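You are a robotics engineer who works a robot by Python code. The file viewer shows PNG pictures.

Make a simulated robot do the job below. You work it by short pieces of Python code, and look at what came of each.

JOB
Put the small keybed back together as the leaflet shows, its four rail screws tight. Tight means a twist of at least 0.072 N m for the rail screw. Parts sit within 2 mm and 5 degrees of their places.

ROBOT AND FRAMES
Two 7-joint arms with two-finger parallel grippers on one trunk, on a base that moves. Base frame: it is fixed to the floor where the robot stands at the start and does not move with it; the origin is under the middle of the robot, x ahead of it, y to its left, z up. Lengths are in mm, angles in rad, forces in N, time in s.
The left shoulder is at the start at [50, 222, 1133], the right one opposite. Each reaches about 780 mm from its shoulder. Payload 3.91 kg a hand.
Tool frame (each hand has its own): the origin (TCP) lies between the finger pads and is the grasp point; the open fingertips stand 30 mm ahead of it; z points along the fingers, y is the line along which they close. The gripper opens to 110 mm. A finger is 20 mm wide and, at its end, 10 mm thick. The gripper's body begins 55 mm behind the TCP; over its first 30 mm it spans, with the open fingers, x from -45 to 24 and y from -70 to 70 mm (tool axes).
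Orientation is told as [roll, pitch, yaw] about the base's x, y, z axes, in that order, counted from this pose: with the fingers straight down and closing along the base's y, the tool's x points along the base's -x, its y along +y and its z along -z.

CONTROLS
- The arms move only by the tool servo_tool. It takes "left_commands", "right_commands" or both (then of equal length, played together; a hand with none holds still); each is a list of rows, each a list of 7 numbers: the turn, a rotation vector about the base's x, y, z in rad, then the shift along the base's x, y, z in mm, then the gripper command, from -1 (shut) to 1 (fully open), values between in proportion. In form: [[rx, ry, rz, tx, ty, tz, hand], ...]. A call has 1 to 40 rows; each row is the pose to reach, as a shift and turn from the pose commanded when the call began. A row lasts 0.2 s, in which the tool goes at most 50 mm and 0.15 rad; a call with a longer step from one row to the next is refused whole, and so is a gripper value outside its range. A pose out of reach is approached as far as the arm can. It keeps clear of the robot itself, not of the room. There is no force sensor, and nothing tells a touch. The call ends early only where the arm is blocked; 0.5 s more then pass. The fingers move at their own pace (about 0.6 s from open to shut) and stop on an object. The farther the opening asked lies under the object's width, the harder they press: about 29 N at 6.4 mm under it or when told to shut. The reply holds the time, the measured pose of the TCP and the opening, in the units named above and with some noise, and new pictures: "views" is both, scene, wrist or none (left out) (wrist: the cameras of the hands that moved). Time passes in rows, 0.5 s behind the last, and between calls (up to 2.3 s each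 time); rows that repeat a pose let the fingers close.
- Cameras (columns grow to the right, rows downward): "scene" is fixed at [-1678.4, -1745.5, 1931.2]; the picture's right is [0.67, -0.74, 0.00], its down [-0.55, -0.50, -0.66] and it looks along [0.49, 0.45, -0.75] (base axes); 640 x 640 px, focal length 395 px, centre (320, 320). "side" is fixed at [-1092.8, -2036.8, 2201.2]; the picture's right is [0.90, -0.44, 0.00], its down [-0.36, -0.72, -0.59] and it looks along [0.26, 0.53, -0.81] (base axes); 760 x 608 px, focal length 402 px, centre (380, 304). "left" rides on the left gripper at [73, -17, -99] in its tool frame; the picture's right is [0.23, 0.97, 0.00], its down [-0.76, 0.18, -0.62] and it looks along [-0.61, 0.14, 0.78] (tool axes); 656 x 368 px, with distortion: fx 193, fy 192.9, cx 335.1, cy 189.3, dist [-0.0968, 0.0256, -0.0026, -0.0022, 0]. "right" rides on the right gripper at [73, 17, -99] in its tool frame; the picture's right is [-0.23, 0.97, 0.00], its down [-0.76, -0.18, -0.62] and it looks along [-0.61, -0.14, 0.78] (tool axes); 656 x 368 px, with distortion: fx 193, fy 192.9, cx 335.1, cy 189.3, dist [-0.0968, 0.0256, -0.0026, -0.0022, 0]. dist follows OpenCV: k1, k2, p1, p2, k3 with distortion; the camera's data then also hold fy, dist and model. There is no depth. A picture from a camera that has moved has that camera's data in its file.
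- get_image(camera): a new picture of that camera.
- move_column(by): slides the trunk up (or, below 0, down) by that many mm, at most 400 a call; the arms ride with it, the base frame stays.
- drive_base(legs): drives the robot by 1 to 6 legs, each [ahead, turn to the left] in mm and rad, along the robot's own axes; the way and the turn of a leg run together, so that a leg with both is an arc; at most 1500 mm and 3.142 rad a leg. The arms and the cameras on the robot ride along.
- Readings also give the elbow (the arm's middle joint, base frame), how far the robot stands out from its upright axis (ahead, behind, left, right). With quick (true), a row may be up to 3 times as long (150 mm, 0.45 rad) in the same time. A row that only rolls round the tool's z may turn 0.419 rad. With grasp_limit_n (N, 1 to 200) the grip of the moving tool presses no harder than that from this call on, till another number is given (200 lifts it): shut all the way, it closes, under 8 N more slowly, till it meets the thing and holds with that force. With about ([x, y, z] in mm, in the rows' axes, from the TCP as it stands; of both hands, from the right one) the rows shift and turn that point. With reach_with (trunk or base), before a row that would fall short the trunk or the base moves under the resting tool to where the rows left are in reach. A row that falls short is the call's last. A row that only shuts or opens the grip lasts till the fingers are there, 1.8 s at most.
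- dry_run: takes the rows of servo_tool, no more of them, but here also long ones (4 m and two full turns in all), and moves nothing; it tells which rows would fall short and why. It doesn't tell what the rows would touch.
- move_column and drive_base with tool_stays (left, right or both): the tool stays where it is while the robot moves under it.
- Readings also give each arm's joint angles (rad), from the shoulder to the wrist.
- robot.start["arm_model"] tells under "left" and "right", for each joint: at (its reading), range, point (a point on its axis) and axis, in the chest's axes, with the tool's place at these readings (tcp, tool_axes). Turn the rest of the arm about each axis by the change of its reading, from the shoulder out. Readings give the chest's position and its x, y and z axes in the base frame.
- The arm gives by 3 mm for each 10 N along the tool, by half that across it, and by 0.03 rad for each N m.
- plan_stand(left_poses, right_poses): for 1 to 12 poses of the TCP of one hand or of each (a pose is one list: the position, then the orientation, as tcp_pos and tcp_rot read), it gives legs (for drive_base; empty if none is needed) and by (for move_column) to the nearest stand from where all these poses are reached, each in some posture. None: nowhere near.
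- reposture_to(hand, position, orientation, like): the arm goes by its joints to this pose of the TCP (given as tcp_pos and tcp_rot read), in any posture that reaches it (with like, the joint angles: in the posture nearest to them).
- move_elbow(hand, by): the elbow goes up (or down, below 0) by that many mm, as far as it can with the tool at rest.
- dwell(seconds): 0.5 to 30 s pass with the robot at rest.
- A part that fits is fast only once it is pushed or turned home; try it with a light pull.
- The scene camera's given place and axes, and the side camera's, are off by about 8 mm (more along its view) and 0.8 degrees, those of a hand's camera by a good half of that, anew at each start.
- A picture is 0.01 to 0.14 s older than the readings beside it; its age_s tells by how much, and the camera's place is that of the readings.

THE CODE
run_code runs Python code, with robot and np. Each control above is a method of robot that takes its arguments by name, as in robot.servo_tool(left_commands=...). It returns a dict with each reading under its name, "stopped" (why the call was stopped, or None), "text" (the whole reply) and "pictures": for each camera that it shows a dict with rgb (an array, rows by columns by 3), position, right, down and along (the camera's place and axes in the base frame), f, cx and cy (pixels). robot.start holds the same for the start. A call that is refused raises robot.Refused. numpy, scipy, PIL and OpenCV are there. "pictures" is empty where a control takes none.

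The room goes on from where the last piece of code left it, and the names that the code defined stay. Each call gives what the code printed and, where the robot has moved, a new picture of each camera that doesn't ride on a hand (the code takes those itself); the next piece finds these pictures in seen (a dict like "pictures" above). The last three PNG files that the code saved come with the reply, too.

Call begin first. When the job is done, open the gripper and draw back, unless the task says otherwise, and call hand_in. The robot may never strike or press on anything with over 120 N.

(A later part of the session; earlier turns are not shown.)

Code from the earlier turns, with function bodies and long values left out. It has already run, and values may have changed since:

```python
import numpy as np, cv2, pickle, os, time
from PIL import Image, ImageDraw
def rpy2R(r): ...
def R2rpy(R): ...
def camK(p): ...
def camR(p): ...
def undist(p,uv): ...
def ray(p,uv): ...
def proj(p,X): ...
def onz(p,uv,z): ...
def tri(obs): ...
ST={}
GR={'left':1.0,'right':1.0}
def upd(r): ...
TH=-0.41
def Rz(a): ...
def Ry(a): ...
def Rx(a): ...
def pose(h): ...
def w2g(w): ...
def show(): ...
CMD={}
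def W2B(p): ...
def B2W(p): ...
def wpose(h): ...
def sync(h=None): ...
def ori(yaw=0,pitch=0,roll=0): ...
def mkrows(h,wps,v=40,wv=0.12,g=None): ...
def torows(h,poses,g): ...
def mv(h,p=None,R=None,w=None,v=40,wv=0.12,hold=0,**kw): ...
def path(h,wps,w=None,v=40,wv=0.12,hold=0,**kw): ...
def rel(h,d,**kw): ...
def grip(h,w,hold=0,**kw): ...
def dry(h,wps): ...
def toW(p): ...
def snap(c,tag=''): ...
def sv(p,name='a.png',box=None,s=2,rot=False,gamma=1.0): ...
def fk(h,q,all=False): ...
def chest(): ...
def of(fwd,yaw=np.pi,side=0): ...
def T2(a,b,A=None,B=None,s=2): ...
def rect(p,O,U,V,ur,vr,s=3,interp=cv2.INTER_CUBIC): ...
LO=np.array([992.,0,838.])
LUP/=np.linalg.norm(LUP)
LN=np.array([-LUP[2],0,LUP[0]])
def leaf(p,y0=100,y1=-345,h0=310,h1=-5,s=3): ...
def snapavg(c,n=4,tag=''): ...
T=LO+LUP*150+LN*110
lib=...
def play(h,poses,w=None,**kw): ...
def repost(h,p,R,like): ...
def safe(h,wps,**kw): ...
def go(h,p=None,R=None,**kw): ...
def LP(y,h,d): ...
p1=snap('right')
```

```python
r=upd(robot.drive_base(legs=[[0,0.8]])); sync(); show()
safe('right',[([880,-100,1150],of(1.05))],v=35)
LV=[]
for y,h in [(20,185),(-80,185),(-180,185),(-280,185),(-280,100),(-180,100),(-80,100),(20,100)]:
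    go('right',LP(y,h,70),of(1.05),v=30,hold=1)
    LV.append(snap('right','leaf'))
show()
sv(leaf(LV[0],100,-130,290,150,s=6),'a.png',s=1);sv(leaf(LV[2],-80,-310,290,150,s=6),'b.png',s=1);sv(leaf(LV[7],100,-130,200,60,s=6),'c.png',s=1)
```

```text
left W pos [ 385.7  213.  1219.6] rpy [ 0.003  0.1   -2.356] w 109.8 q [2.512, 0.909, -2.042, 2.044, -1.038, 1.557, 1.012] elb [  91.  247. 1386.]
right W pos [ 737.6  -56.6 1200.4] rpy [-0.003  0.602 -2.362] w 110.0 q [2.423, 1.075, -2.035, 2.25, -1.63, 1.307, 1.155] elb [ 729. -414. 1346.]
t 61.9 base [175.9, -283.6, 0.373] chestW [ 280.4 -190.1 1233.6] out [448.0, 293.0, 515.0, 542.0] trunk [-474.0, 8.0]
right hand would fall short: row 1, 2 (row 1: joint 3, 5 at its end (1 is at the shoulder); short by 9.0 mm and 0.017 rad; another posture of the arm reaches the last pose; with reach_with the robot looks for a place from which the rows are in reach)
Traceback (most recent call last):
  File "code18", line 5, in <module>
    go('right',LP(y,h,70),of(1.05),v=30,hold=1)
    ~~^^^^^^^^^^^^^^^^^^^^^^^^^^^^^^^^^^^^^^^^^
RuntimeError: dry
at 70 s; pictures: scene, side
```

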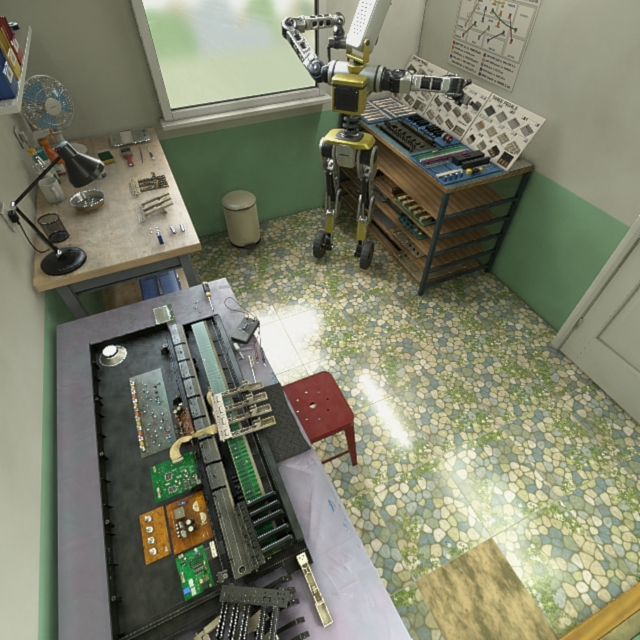

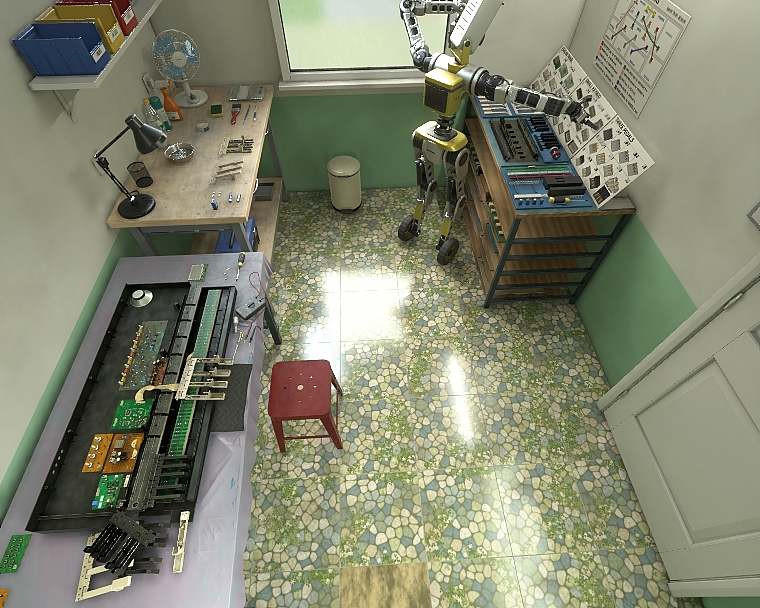

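```python
show(); print(len(LV))
sv(leaf(LV[0],100,-130,290,150,s=6),'a.png',s=1);sv(leaf(LV[1],20,-210,290,150,s=6),'b.png',s=1);sv(leaf(LV[2],-80,-310,290,150,s=6),'c.png',s=1)
```

```text
left W pos [ 387.1  213.9 1220.1] rpy [ 0.003  0.1   -2.354] w 109.8 q [2.522, 0.904, -2.042, 2.032, -1.026, 1.564, 1.007] elb [  89.  245. 1386.]
right W pos [1037.9 -280.4 1031.2] rpy [ 0.     1.053 -3.14 ] w 110.0 q [1.847, 1.506, -2.203, 1.716, -2.786, 0.906, 1.632] elb [ 706. -496. 1226.]
t 70.5 base [176.0, -283.6, 0.373] chestW [ 281.1 -190.7 1227.8] out [540.0, 293.0, 514.0, 666.0] trunk [-474.0, 8.0]
4
at 70 s; pictures: a.png, b.png, c.png
```

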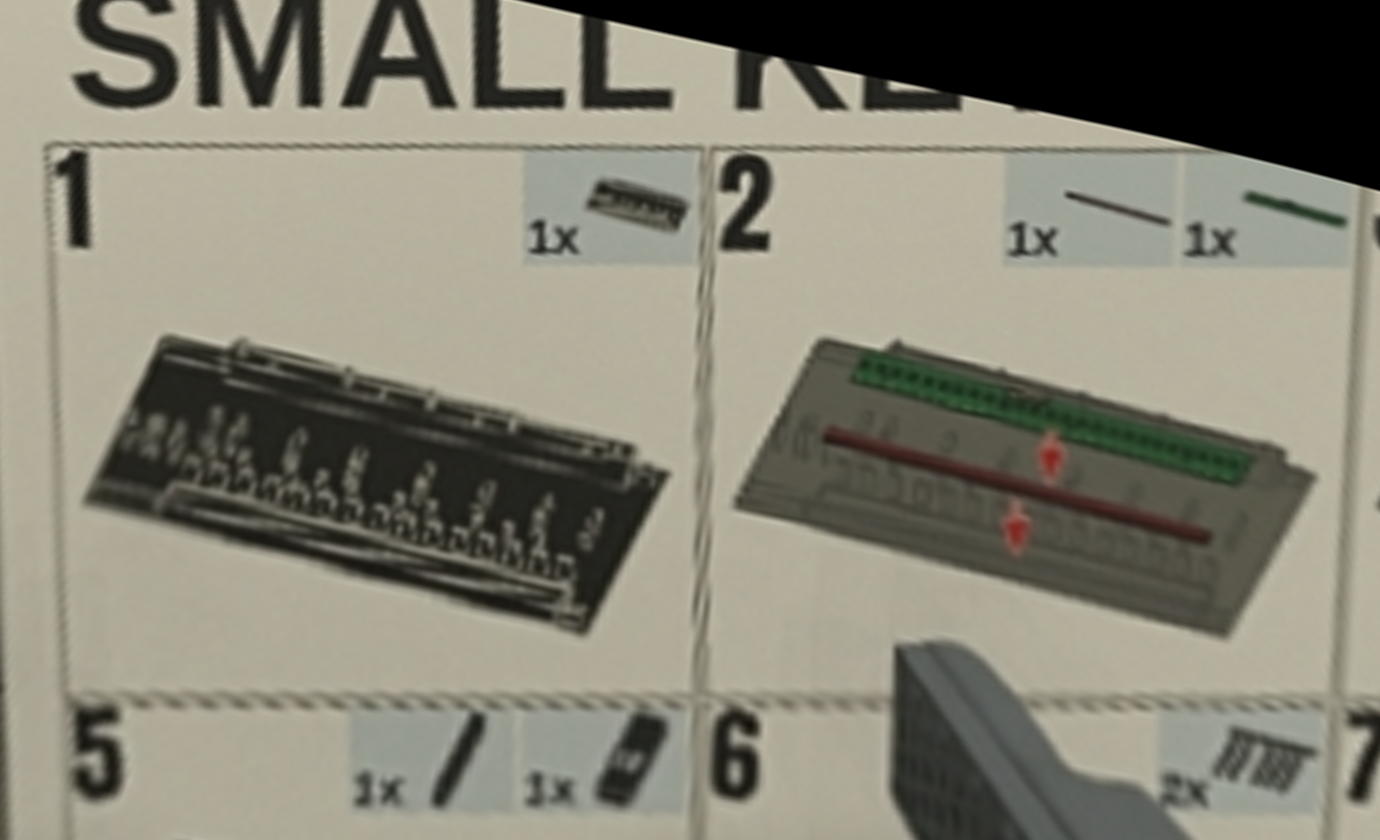

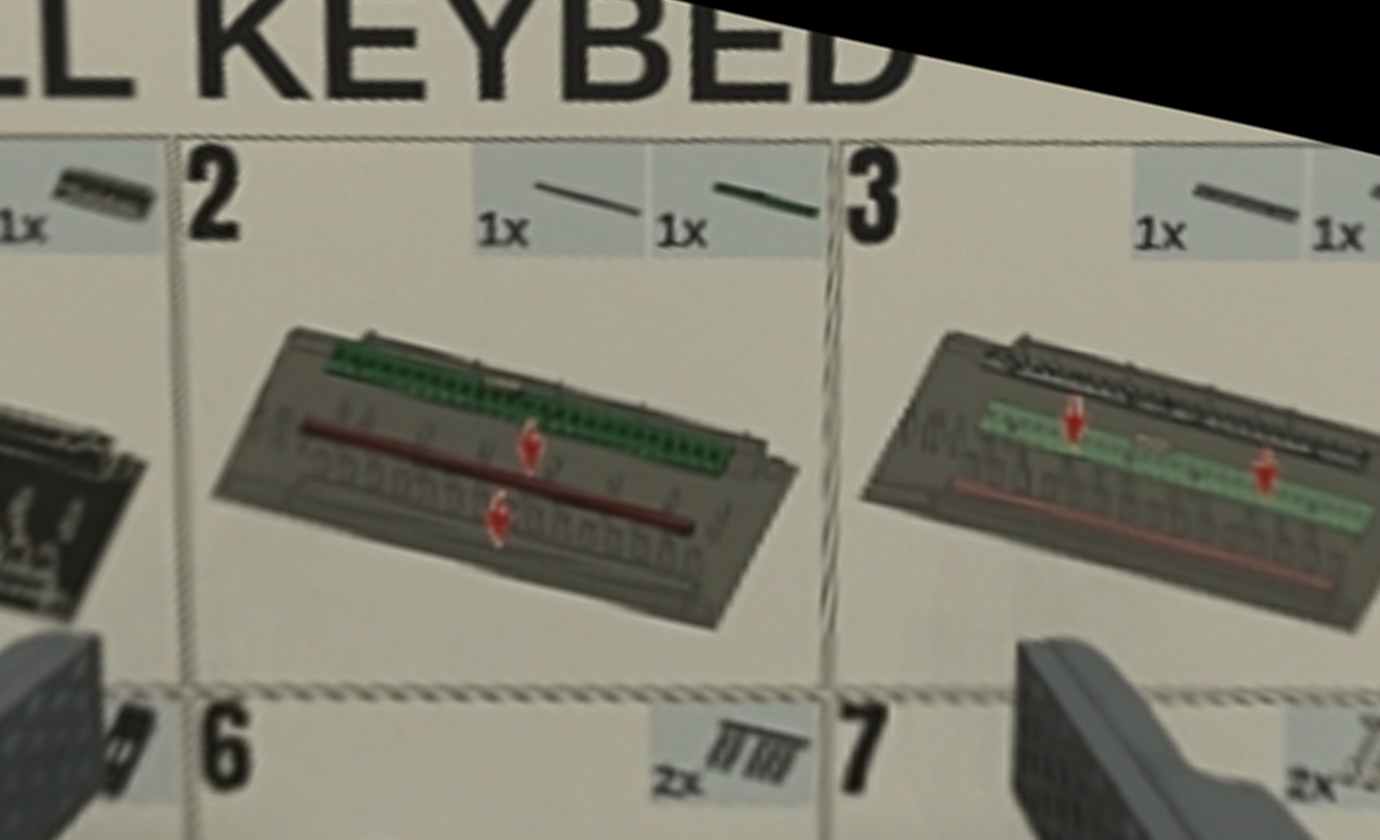

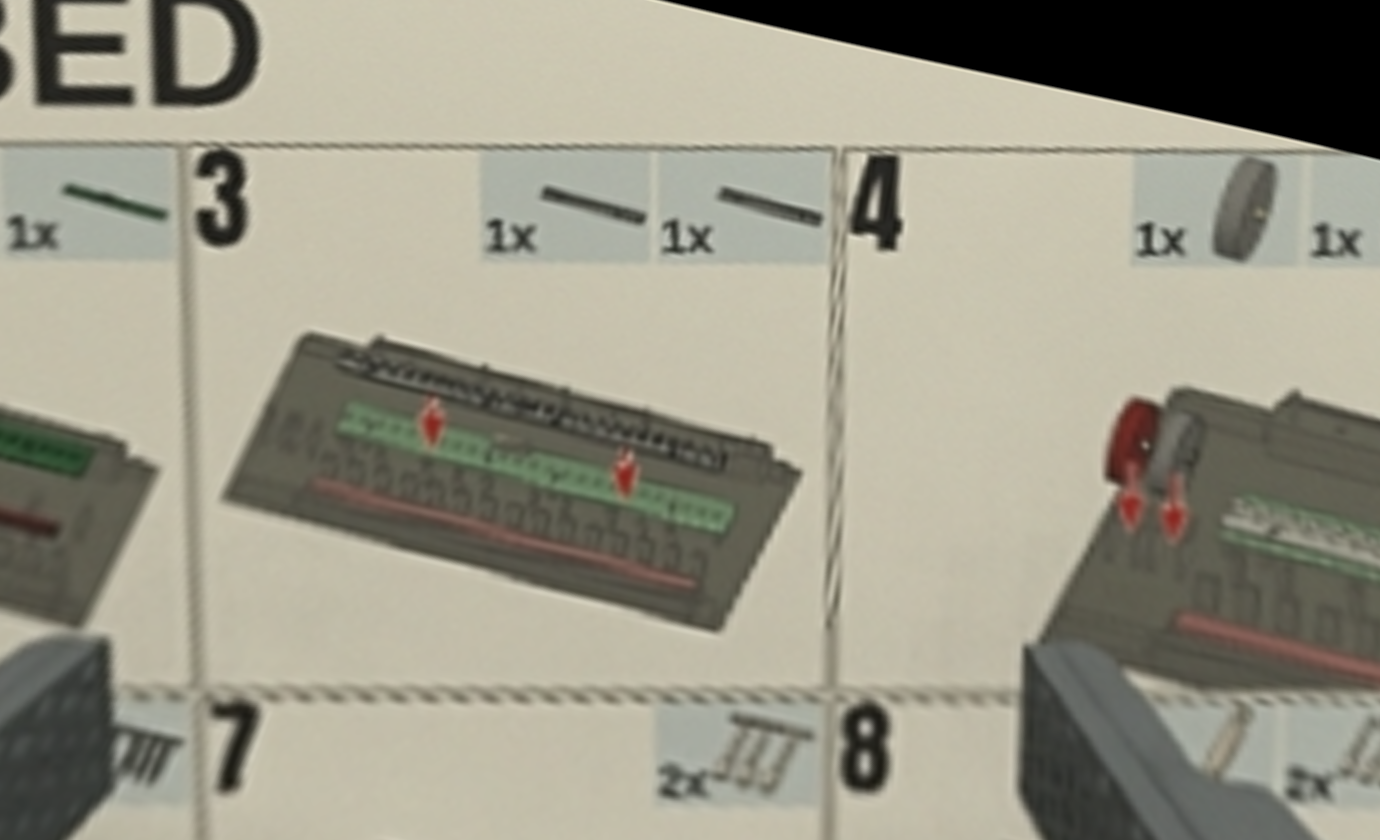

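```python
go('right',LP(-200,185,130),of(1.0),v=30)
r=upd(robot.move_column(by=-70,tool_stays='right')); sync(); show()
for y,h in [(-250,100),(-160,100),(-70,100),(30,100)]:
    go('right',LP(y,h,70),of(0.95),v=30,hold=1)
    LV.append(snap('right','leaf'))
show()
sv(leaf(LV[7],100,-130,200,60,s=6),'a.png',s=1);sv(leaf(LV[5],-20,-250,200,60,s=6),'b.png',s=1);sv(leaf(LV[4],-110,-340,200,60,s=6),'c.png',s=1)
```

```text
left W pos [ 386.1  212.6 1151.1] rpy [ 0.003  0.1   -2.354] w 109.8 q [2.52, 0.904, -2.046, 2.037, -1.03, 1.56, 1.007] elb [  88.  245. 1314.]
right W pos [ 985.6 -201.3 1064.8] rpy [-0.01   0.999  3.134] w 110.0 q [1.991, 1.401, -2.011, 1.913, -2.501, 1.295, 1.452] elb [ 720. -471. 1180.]
t 73.3 base [175.9, -283.6, 0.373] chestW [ 281.1 -189.4 1159.3] out [559.0, 293.0, 514.0, 575.0] trunk [-400.0, 83.0]
left W pos [ 386.2  212.3 1150.8] rpy [ 0.003  0.1   -2.356] w 109.8 q [2.522, 0.904, -2.046, 2.033, -1.026, 1.564, 1.005] elb [  89.  246. 1314.]
right W pos [991.2  30.5 957.1] rpy [ 0.01   0.951 -3.133] w 110.0 q [1.613, 0.571, -1.977, 1.189, -2.403, 1.215, 1.737] elb [ 760. -234. 1160.]
t 78.2 base [175.9, -283.6, 0.373] chestW [ 280.2 -190.4 1157.9] out [725.0, 293.0, 514.0, 439.0] trunk [-400.0, 83.0]
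at 78 s; pictures: scene, side, a.png, b.png, c.png
```

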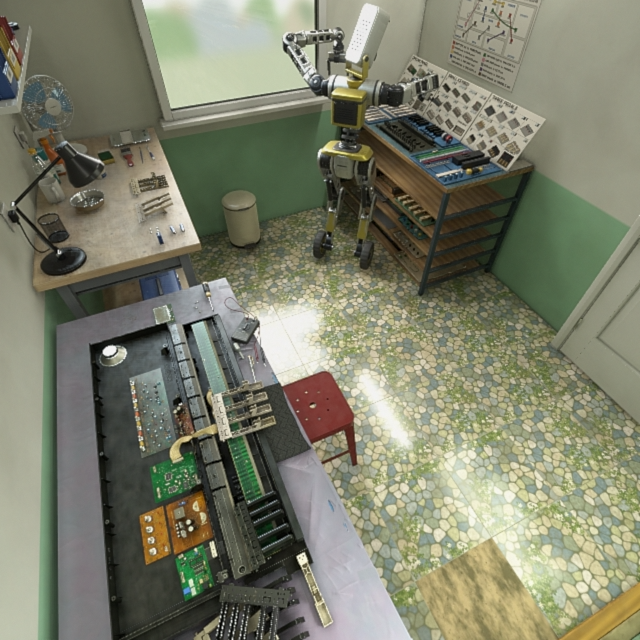

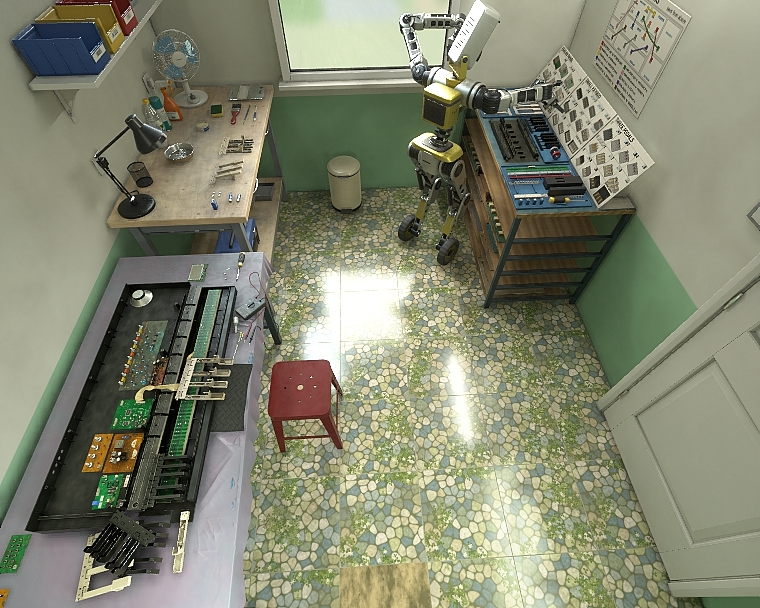

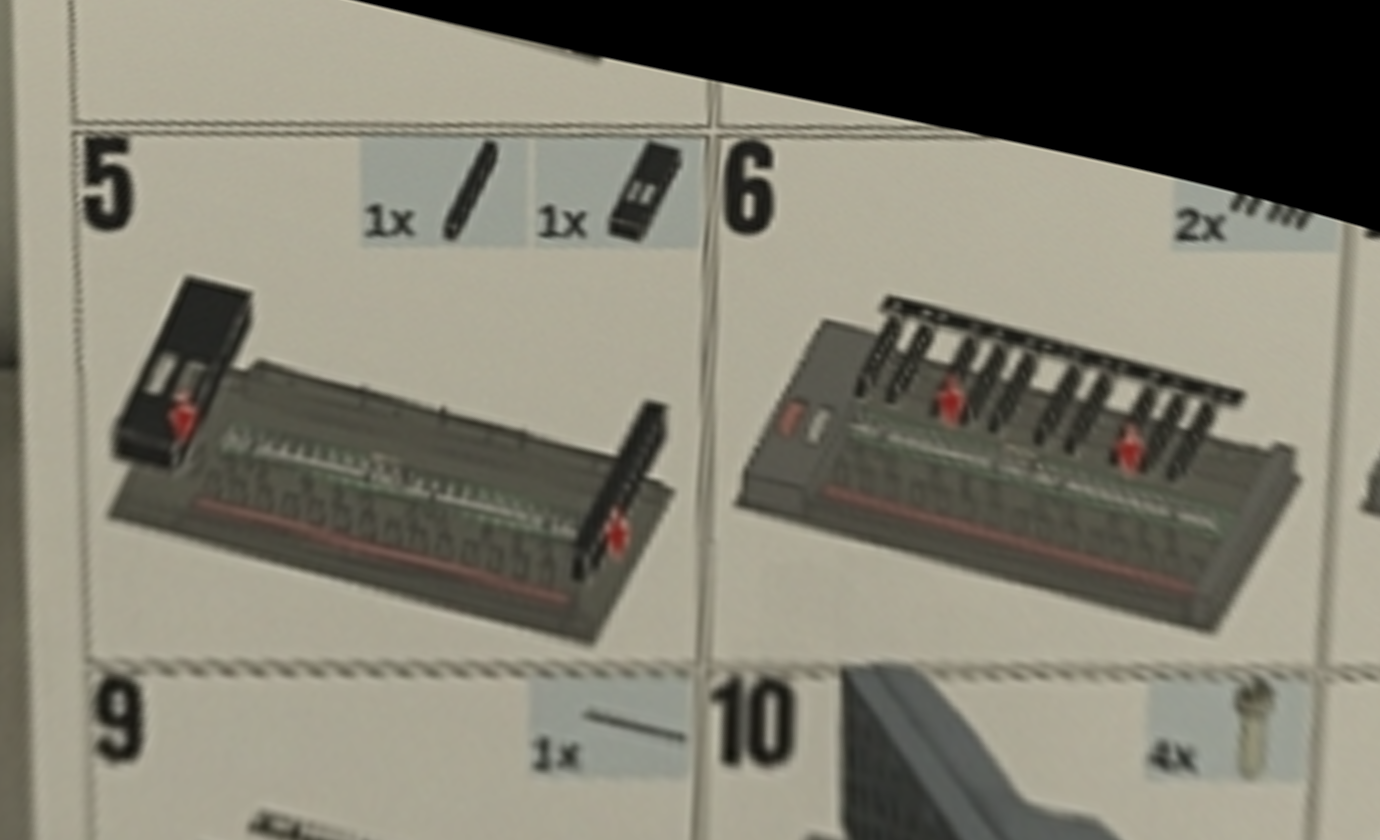

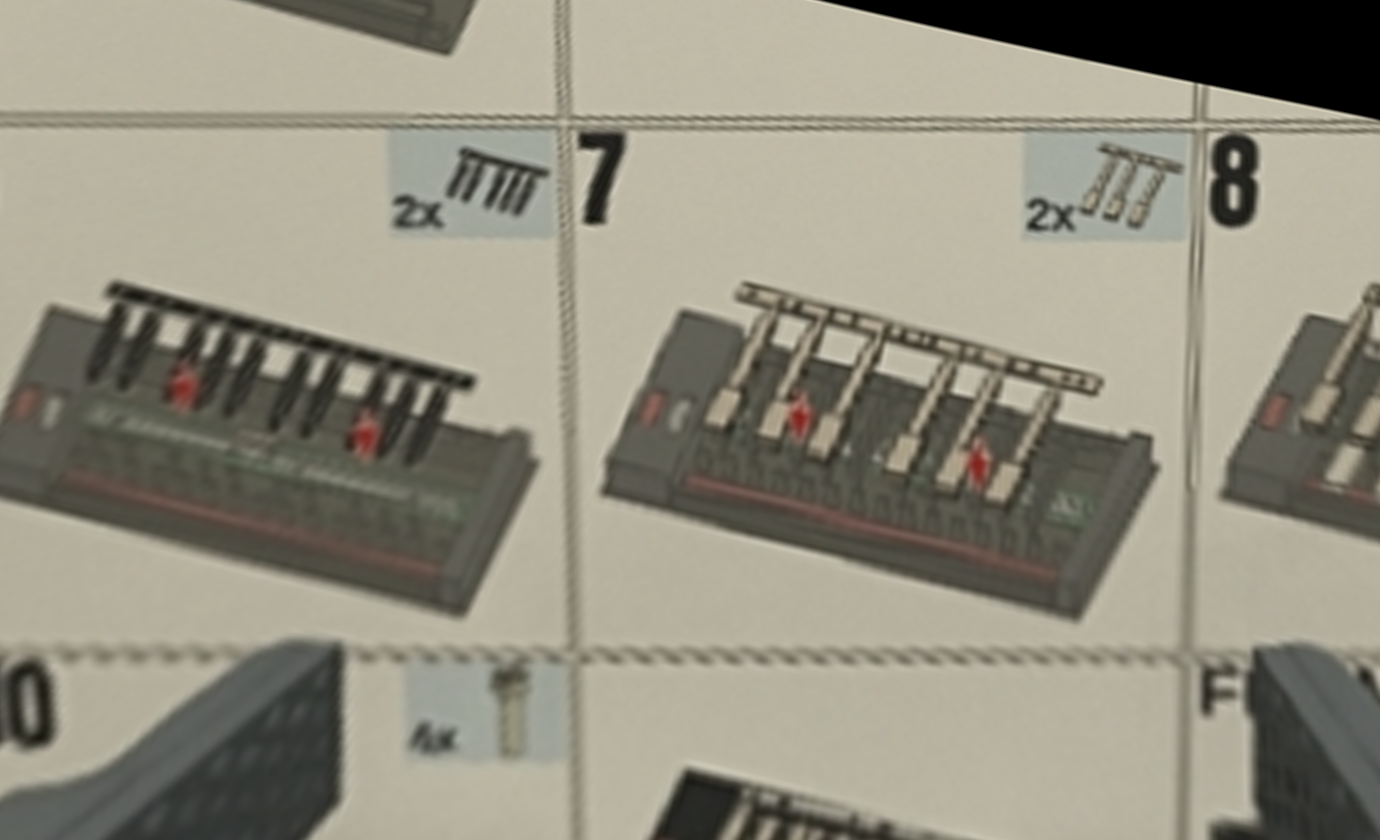

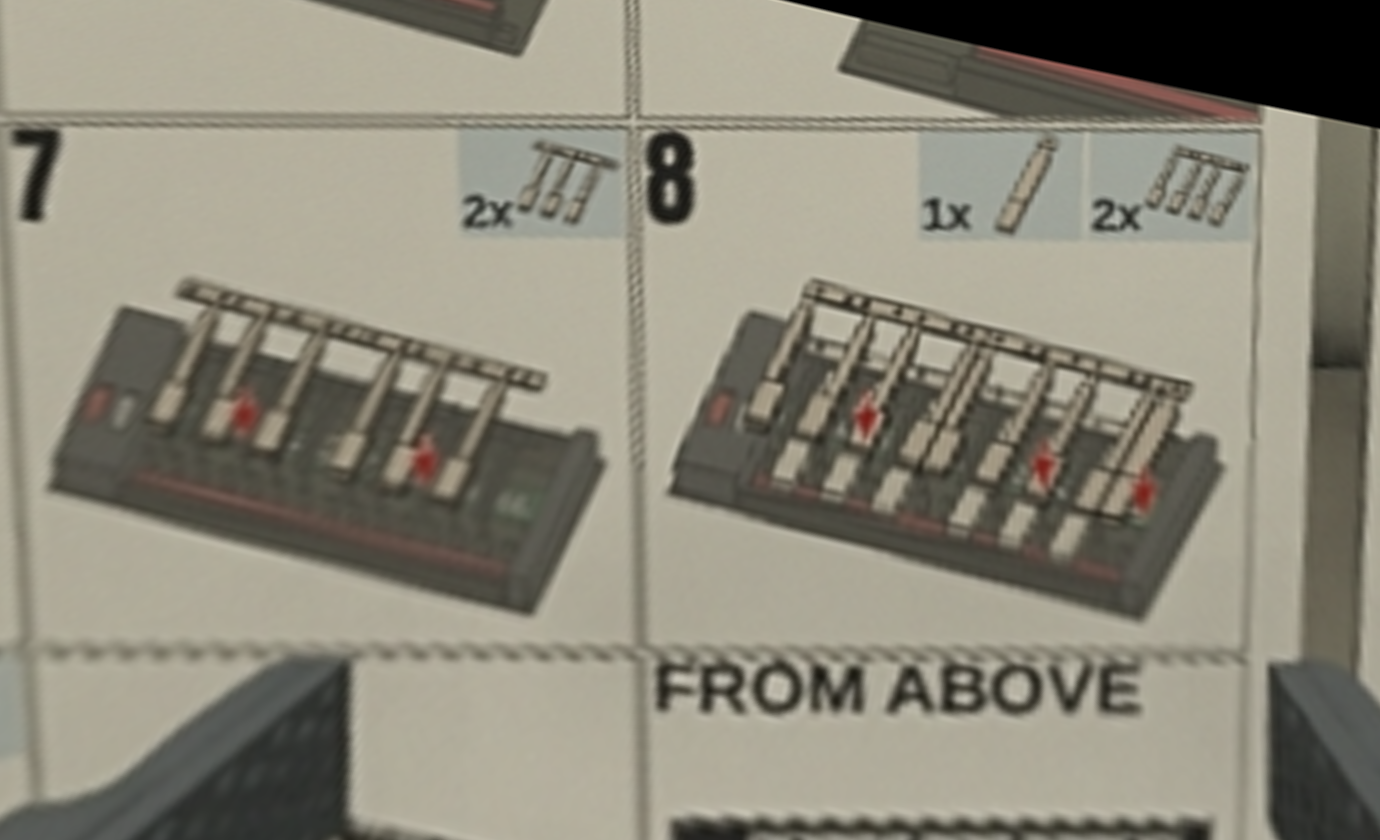

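```python
for y,h in [(30,48),(-70,48),(-160,48),(-250,48)]:
    go('right',LP(y,h,85),of(0.8),v=30,hold=1)
    LV.append(snap('right','leaf'))
show()
sv(leaf(LV[8],100,-130,120,-5,s=6),'a.png',s=1);sv(leaf(LV[9],20,-210,120,-5,s=6),'b.png',s=1);sv(leaf(LV[11],-110,-340,120,-5,s=6),'c.png',s=1)
```

```text
left W pos [ 385.7  213.  1149.7] rpy [ 0.003  0.1   -2.354] w 109.8 q [2.517, 0.908, -2.049, 2.042, -1.035, 1.553, 1.009] elb [  87.  247. 1318.]
right W pos [ 948.9 -251.4  925.2] rpy [ 0.008  0.8   -3.13 ] w 110.0 q [1.667, 1.527, -2.033, 1.957, -2.576, 1.1, 1.59] elb [ 705. -499. 1159.]
t 82.4 base [175.9, -283.6, 0.373] chestW [ 279.9 -191.3 1161.4] out [496.0, 293.0, 514.0, 581.0] trunk [-404.0, 79.0]
at 82 s; pictures: scene, side, a.png, b.png, c.png
```

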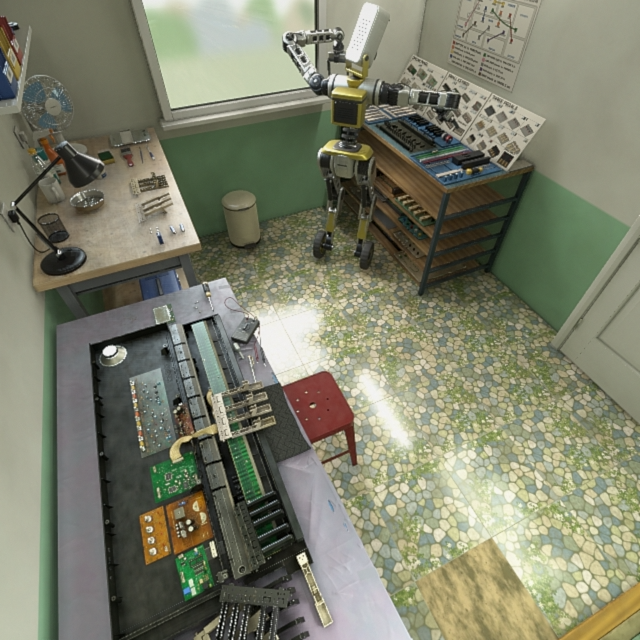

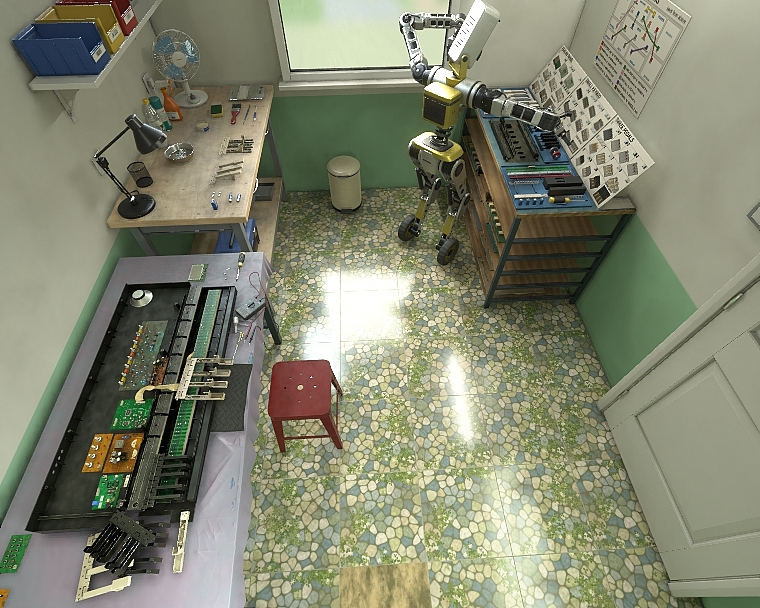

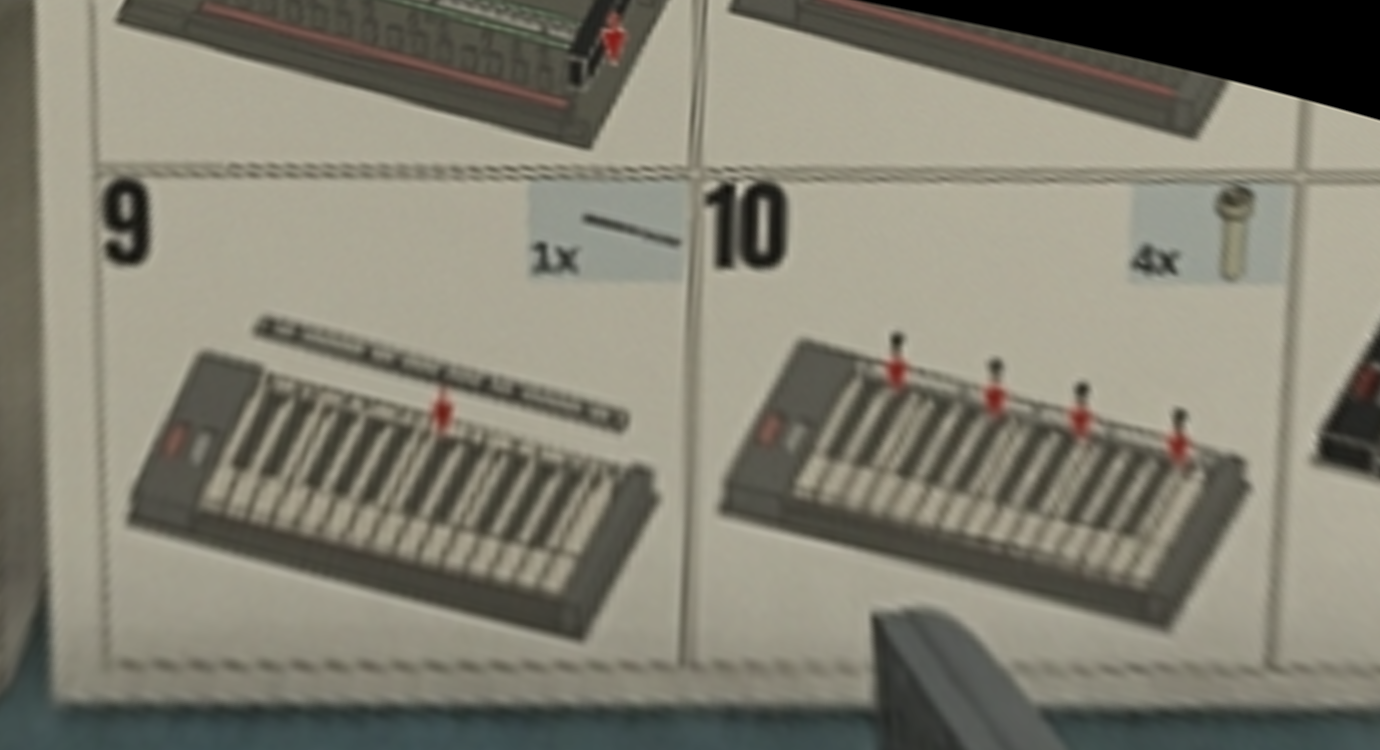

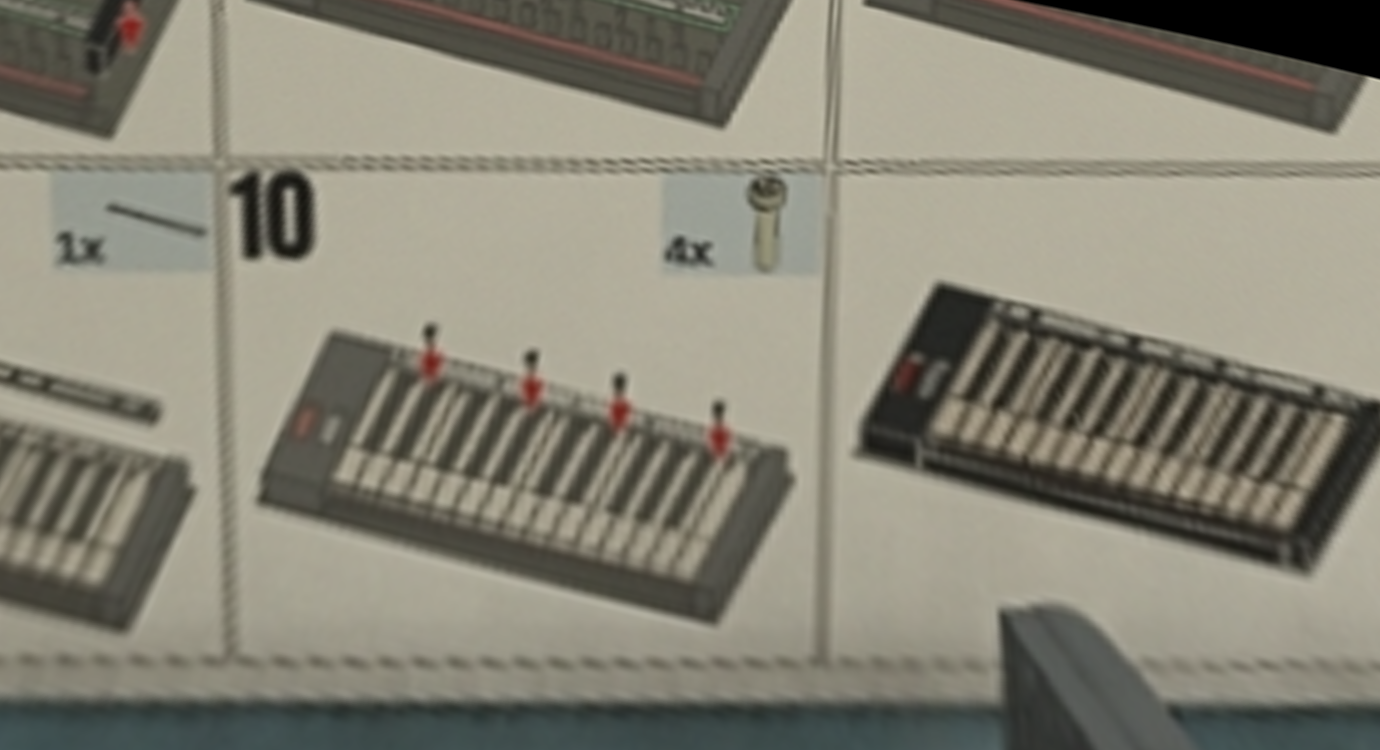

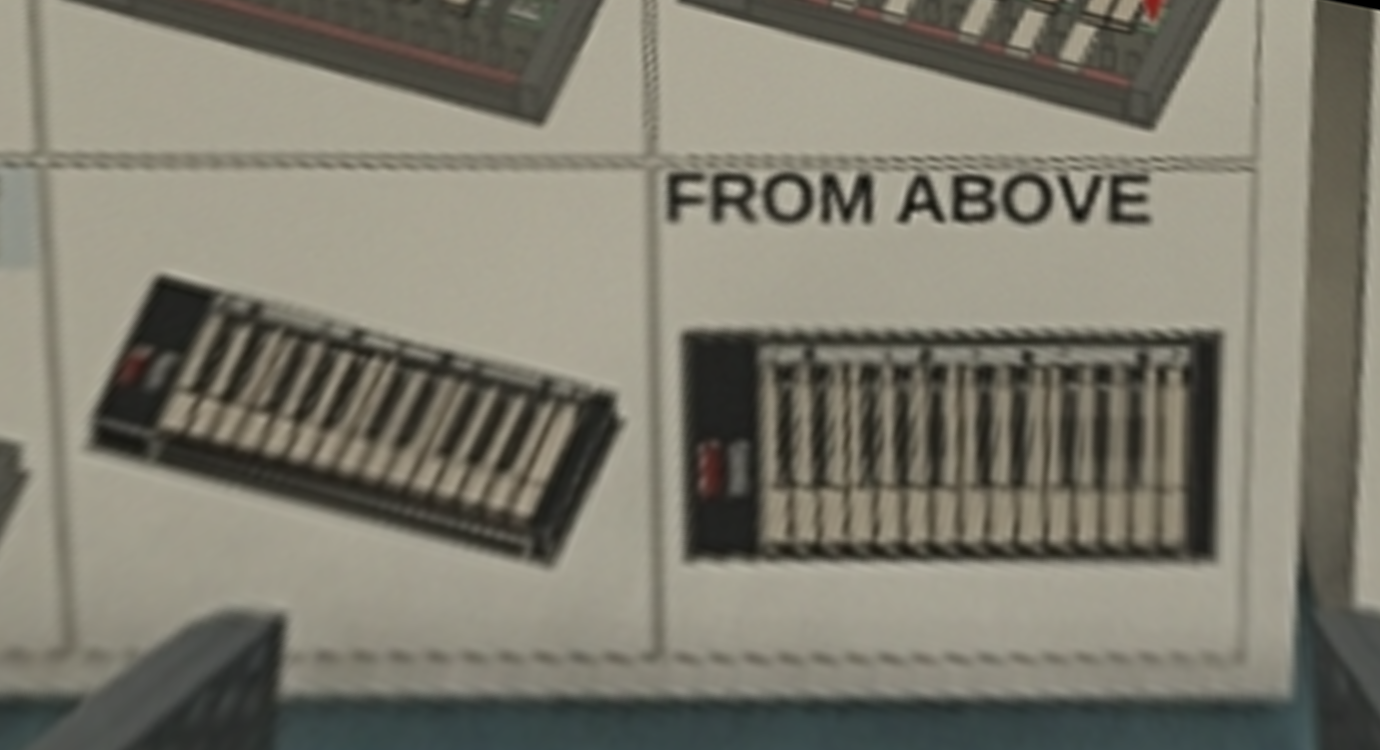

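```python
def toolrot(R,a): return R@Rz(a)
go('right',LP(-160,160,130),of(0.9),v=30)
CV=[]
for y,h,d,fw,sd,ro in [(-160,160,110,0.9,0,0),(-160,160,110,0.9,0,0.6),(-160,160,110,0.9,0,1.2),(-140,160,110,0.9,0.3,0.6),(-140,160,110,0.9,0.3,-0.3),(-140,160,110,0.9,0,-0.9),(-140,160,110,0.9,0,-1.6),(-140,160,110,0.9,0,-2.3),(-140,160,110,0.9,0,-3.0),(-140,150,110,1.2,0.2,-2.0),(-140,190,110,0.6,0.2,-1.2),(-100,190,110,0.55,0,-0.3),(-100,130,120,1.3,0,0),(-100,150,200,1.1,0.3,0)]:
    try:
        go('right',LP(y,h,d),toolrot(Rz(sd)@of(fw),ro),v=30,wv=0.14,hold=2)
        CV.append(snap('right','cal')); print(ST['right_joint angles'])
    except RuntimeError as e: print('skip',y,h,d,fw,sd,ro)
show()
Image.fromarray(np.vstack([np.hstack([p['rgb'] for p in CV[i:i+2]]) for i in range(0,8,2)])).save('a.png')
```

```text
[1.778, 1.251, -1.874, 1.778, -2.431, 1.285, 1.487]
[1.7, 1.258, -1.777, 1.778, -2.443, 1.3, 2.063]
[1.662, 1.257, -1.74, 1.777, -2.454, 1.306, 2.662]
[1.688, 1.326, -1.766, 1.791, -2.389, 1.037, 1.813]
[1.728, 1.319, -1.827, 1.787, -2.396, 1.021, 0.935]
[1.756, 1.183, -1.874, 1.737, -2.431, 1.293, 0.62]
[1.881, 1.168, -2.025, 1.744, -2.403, 1.26, -0.042]
[1.948, 1.157, -2.108, 1.744, -2.386, 1.239, -0.723]
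[2.016, 1.14, -2.199, 1.745, -2.361, 1.215, -1.4]
[2.143, 1.178, -2.534, 1.897, -2.871, 1.07, -0.094]
[2.046, 1.138, -2.065, 1.494, -1.873, 1.166, -0.202]
[1.925, 0.948, -1.95, 1.319, -1.857, 1.311, 0.883]
[1.873, 0.948, -2.327, 1.831, -2.85, 1.449, 2.086]
[2.047, 1.237, -2.145, 2.128, -2.641, 1.269, 1.621]
left W pos [ 385.9  213.6 1150.2] rpy [ 0.003  0.1   -2.354] w 109.8 q [2.51, 0.911, -2.051, 2.051, -1.044, 1.546, 1.014] elb [  87.  248. 1318.]
right W pos [ 910.4  -97.9 1071.2] rpy [ 0.01   1.104 -2.83 ] w 110.0 q [2.047, 1.237, -2.145, 2.128, -2.641, 1.269, 1.621] elb [ 744. -431. 1206.]
t 107.1 base [175.9, -283.6, 0.373] chestW [ 278.9 -189.  1166.5] out [568.0, 293.0, 515.0, 567.0] trunk [-409.0, 74.0]
at 107 s; pictures: scene, side, a.png
```

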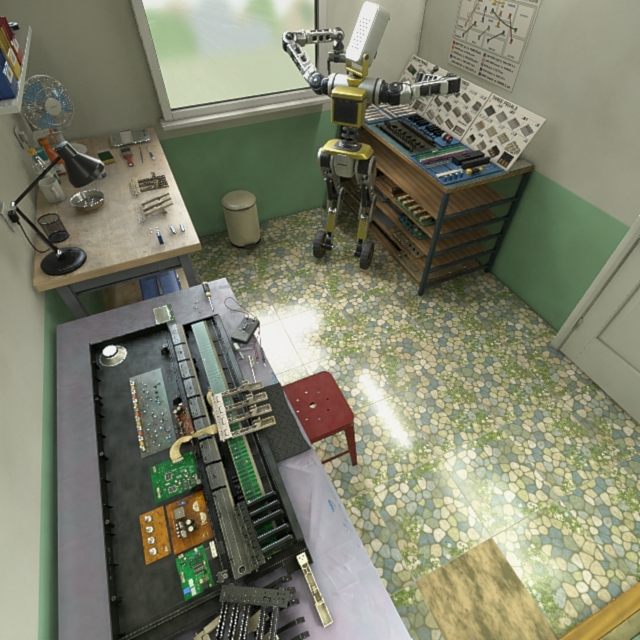

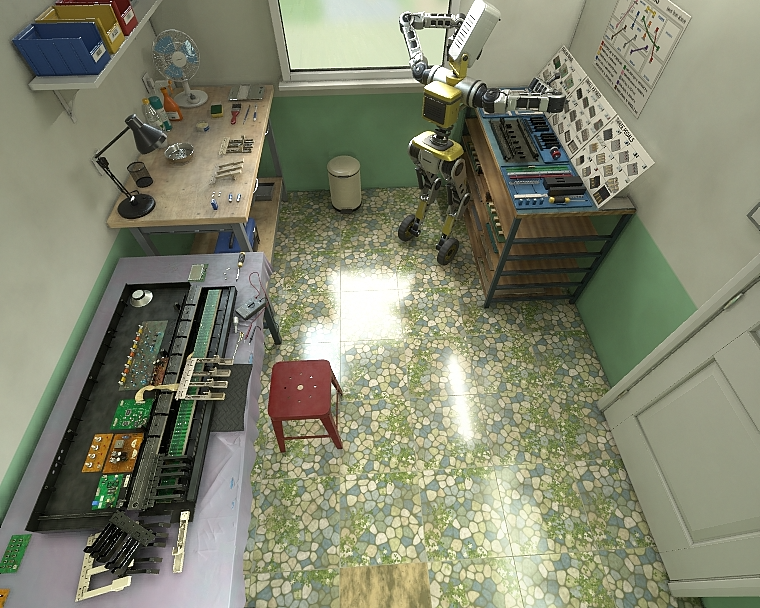

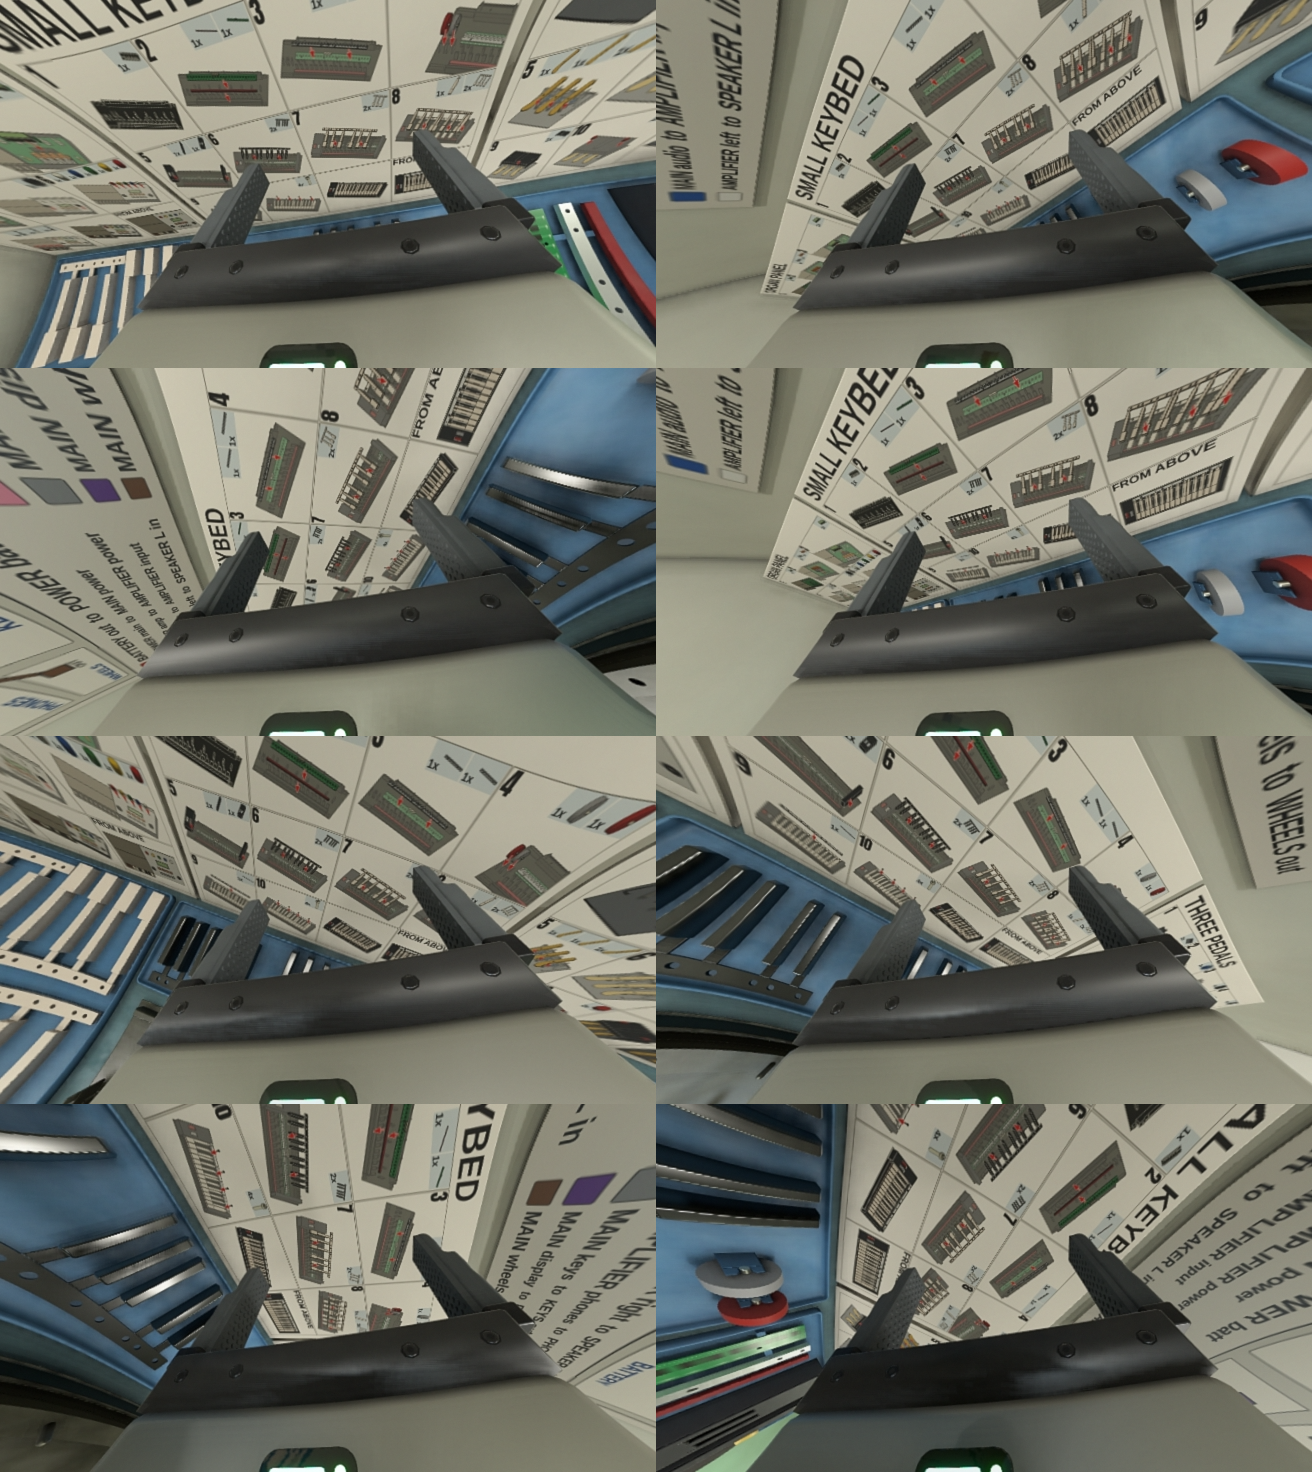

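```python
lib=r'''
from scipy.optimize import least_squares
from scipy.sparse import lil_matrix
def gmask(c):
    m=np.full((368,656),255,np.uint8)
    if c=='right':
        poly=np.array([(170,490),(345,490),(375,470),(435,375),(505,315),(530,320),(548,365),(530,440),(525,470),(880,420),(815,310),(820,250),(860,250),(925,290),(1010,385),(1080,420),(1130,530),(1312,690),(1312,736),(160,736),(265,610)])/2
    else:
        poly=np.array([(120,736),(320,500),(298,455),(365,372),(400,365),(450,295),(510,255),(545,265),(542,330),(500,402),(820,452),(790,370),(815,322),(840,325),(890,380),(960,475),(1015,570),(1135,736)])/2
    cv2.fillPoly(m,[poly.round().astype(np.int32)],0)
    m[:3]=0;m[:,:3]=0;m[:,-3:]=0
    return m
GM={c:gmask(c) for c in('left','right')}
def gray(im): return cv2.cvtColor(im,cv2.COLOR_RGB2GRAY).astype(np.float32)
def subpk(r):
    _,mx,_,(i,j)=cv2.minMaxLoc(r)
    if i==0 or j==0 or i==r.shape[1]-1 or j==r.shape[0]-1: return None
    P=r[j-1:j+2,i-1:i+2]
    g=np.array([(P[1,2]-P[1,0])/2,(P[2,1]-P[0,1])/2]); H=np.array([[P[1,2]-2*P[1,1]+P[1,0],(P[2,2]-P[2,0]-P[0,2]+P[0,0])/4],[0,P[2,1]-2*P[1,1]+P[0,1]]]);H[1,0]=H[0,1]
    if np.linalg.det(H)<=0: return None
    d=-np.linalg.solve(H,g)
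    if np.abs(d).max()>1.2: return None
    return np.array([i,j])+d,mx
'''
open('lib7.py','w').write(lib); exec(lib)
for p in (LV+CV)[::3]:
    t,R=p['tcp']; print((R.T@(p['position']-t)).round(2),(camR(p)@R).round(4).ravel(), (t-p['cmd'][0]).round(1))
```

```text
[  73.79   15.81 -100.27] [-0.228  0.974 -0.002 -0.762 -0.179 -0.623 -0.607 -0.141  0.783] [ 0.8  0.8 -1.9]
[ 74.63  15.65 -98.3 ] [-0.226  0.974 -0.    -0.761 -0.176 -0.624 -0.608 -0.141  0.782] [ 1.  -0.4  0.6]
[ 74.02  16.34 -99.61] [-0.226  0.974  0.001 -0.762 -0.176 -0.623 -0.607 -0.142  0.782] [ 1.1  2.1 -1.7]
[  74.82   16.93 -100.95] [-0.228  0.974  0.002 -0.761 -0.177 -0.624 -0.607 -0.144  0.782] [ 2.6  0.5 -2.1]
[  73.68   16.14 -100.56] [-0.227  0.974  0.001 -0.762 -0.177 -0.623 -0.607 -0.142  0.782] [ 2.4  0.4 -2.5]
[ 73.13  15.8  -98.94] [-0.228  0.974  0.001 -0.761 -0.177 -0.624 -0.607 -0.143  0.782] [ 1.7 -0.4 -1. ]
[ 74.68  17.2  -99.57] [-0.228  0.974  0.002 -0.762 -0.177 -0.623 -0.606 -0.143  0.782] [ 1.9  1.2 -1.8]
[ 74.57  18.64 -99.37] [-0.227  0.974  0.    -0.762 -0.178 -0.623 -0.606 -0.142  0.782] [ 1.2  0.6 -0.2]
[ 74.29  14.92 -99.98] [-0.226  0.974 -0.    -0.761 -0.177 -0.624 -0.608 -0.141  0.781] [ 1.1 -1.7 -3.2]
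at 107 s; pictures: none, as the robot has not moved
```

```python
D=[];I=[]
t0=time.time()
for i in range(12):
    upd(robot.dwell(seconds=0.5)); p=toW(robot.get_image(camera='right')['pictures']['right'])
    t,R=wpose('right'); D.append(np.r_[t,R2rpy(R)*1000,p['position'],p['along']*1000,ST['time_s']]); I.append(gray(p['rgb']))
D=np.array(D); print(D.round(1)); print(D.std(0)); print(time.time()-t0)
for im in I[1:]:
    print(np.round(cv2.phaseCorrelate(I[0][10:120,200:450],im[10:120,200:450])[0],2),(im-I[0])[10:120,200:450].std().round(2),end='; ')
print(CMD['right'][0],R2rpy(CMD['right'][1]))
```

```text
[[  910.6   -97.9  1070.9    10.   1104.  -2830.2   862.4  -129.5  1184.    365.1   259.3  -894.1   107.6]
 [  910.6   -97.9  1070.8    10.   1104.  -2830.2   862.3  -129.4  1184.    365.1   259.4  -894.1   108.1]
 [  910.6   -97.8  1070.9    10.   1104.  -2830.2   862.3  -129.4  1184.    365.1   259.4  -894.1   108.6]
 [  910.6   -97.9  1070.9     9.   1104.  -2830.2   862.3  -129.4  1184.1   365.1   259.5  -894.    109.2]
 [  910.6   -97.9  1070.9     9.   1104.  -2830.2   862.4  -129.5  1184.    365.1   259.4  -894.1   109.7]
 [  910.6   -97.9  1070.9     9.   1104.  -2830.2   862.4  -129.5  1184.1   365.1   259.4  -894.1   110.2]
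 [  910.6   -97.9  1070.9     9.   1104.  -2830.2   862.4  -129.5  1184.1   365.1   259.5  -894.1   110.7]
 [  910.6   -97.9  1070.9     9.   1104.  -2830.2   862.3  -129.4  1184.1   365.1   259.5  -894.    111.2]
 [  910.6   -97.9  1070.9     9.   1104.  -2830.2   862.4  -129.5  1184.    365.1   259.4  -894.1   111.7]
 [  910.6   -97.9  1070.9     8.   1105.  -2831.2   862.3  -129.4  1184.    365.1   259.4  -894.1   112.2]
 [  910.6   -97.9  1070.9     9.   1104.  -2833.2   862.3  -129.5  1184.    365.1   259.4  -894.1   112.7]
 [  910.6   -97.9  1070.9     9.   1104.  -2833.2   862.4  -129.5  1184.    365.1   259.4  -894.1   113.2]]
[0.011 0.025 0.028 0.553 0.276 1.115 0.041 0.047 0.047 0.039 0.033 0.037 1.759]
9.859790325164795
[ 0.03 -0.05] 5.85; [ 0.05 -0.01] 3.48; [0.03 0.01] 6.15; [ 0.01 -0.  ] 3.37; [0.   0.02] 5.56; [0.02 0.  ] 1.68; [0.03 0.02] 4.7; [ 0.02 -0.01] 7.1; [ 0.02 -0.  ] 3.42; [ 0. -0.] 5.8; [0.01 0.01] 4.85; [ 909.446 -100.    1073.976] [-0.     1.1   -2.842]
at 113 s; pictures: scene, side
```

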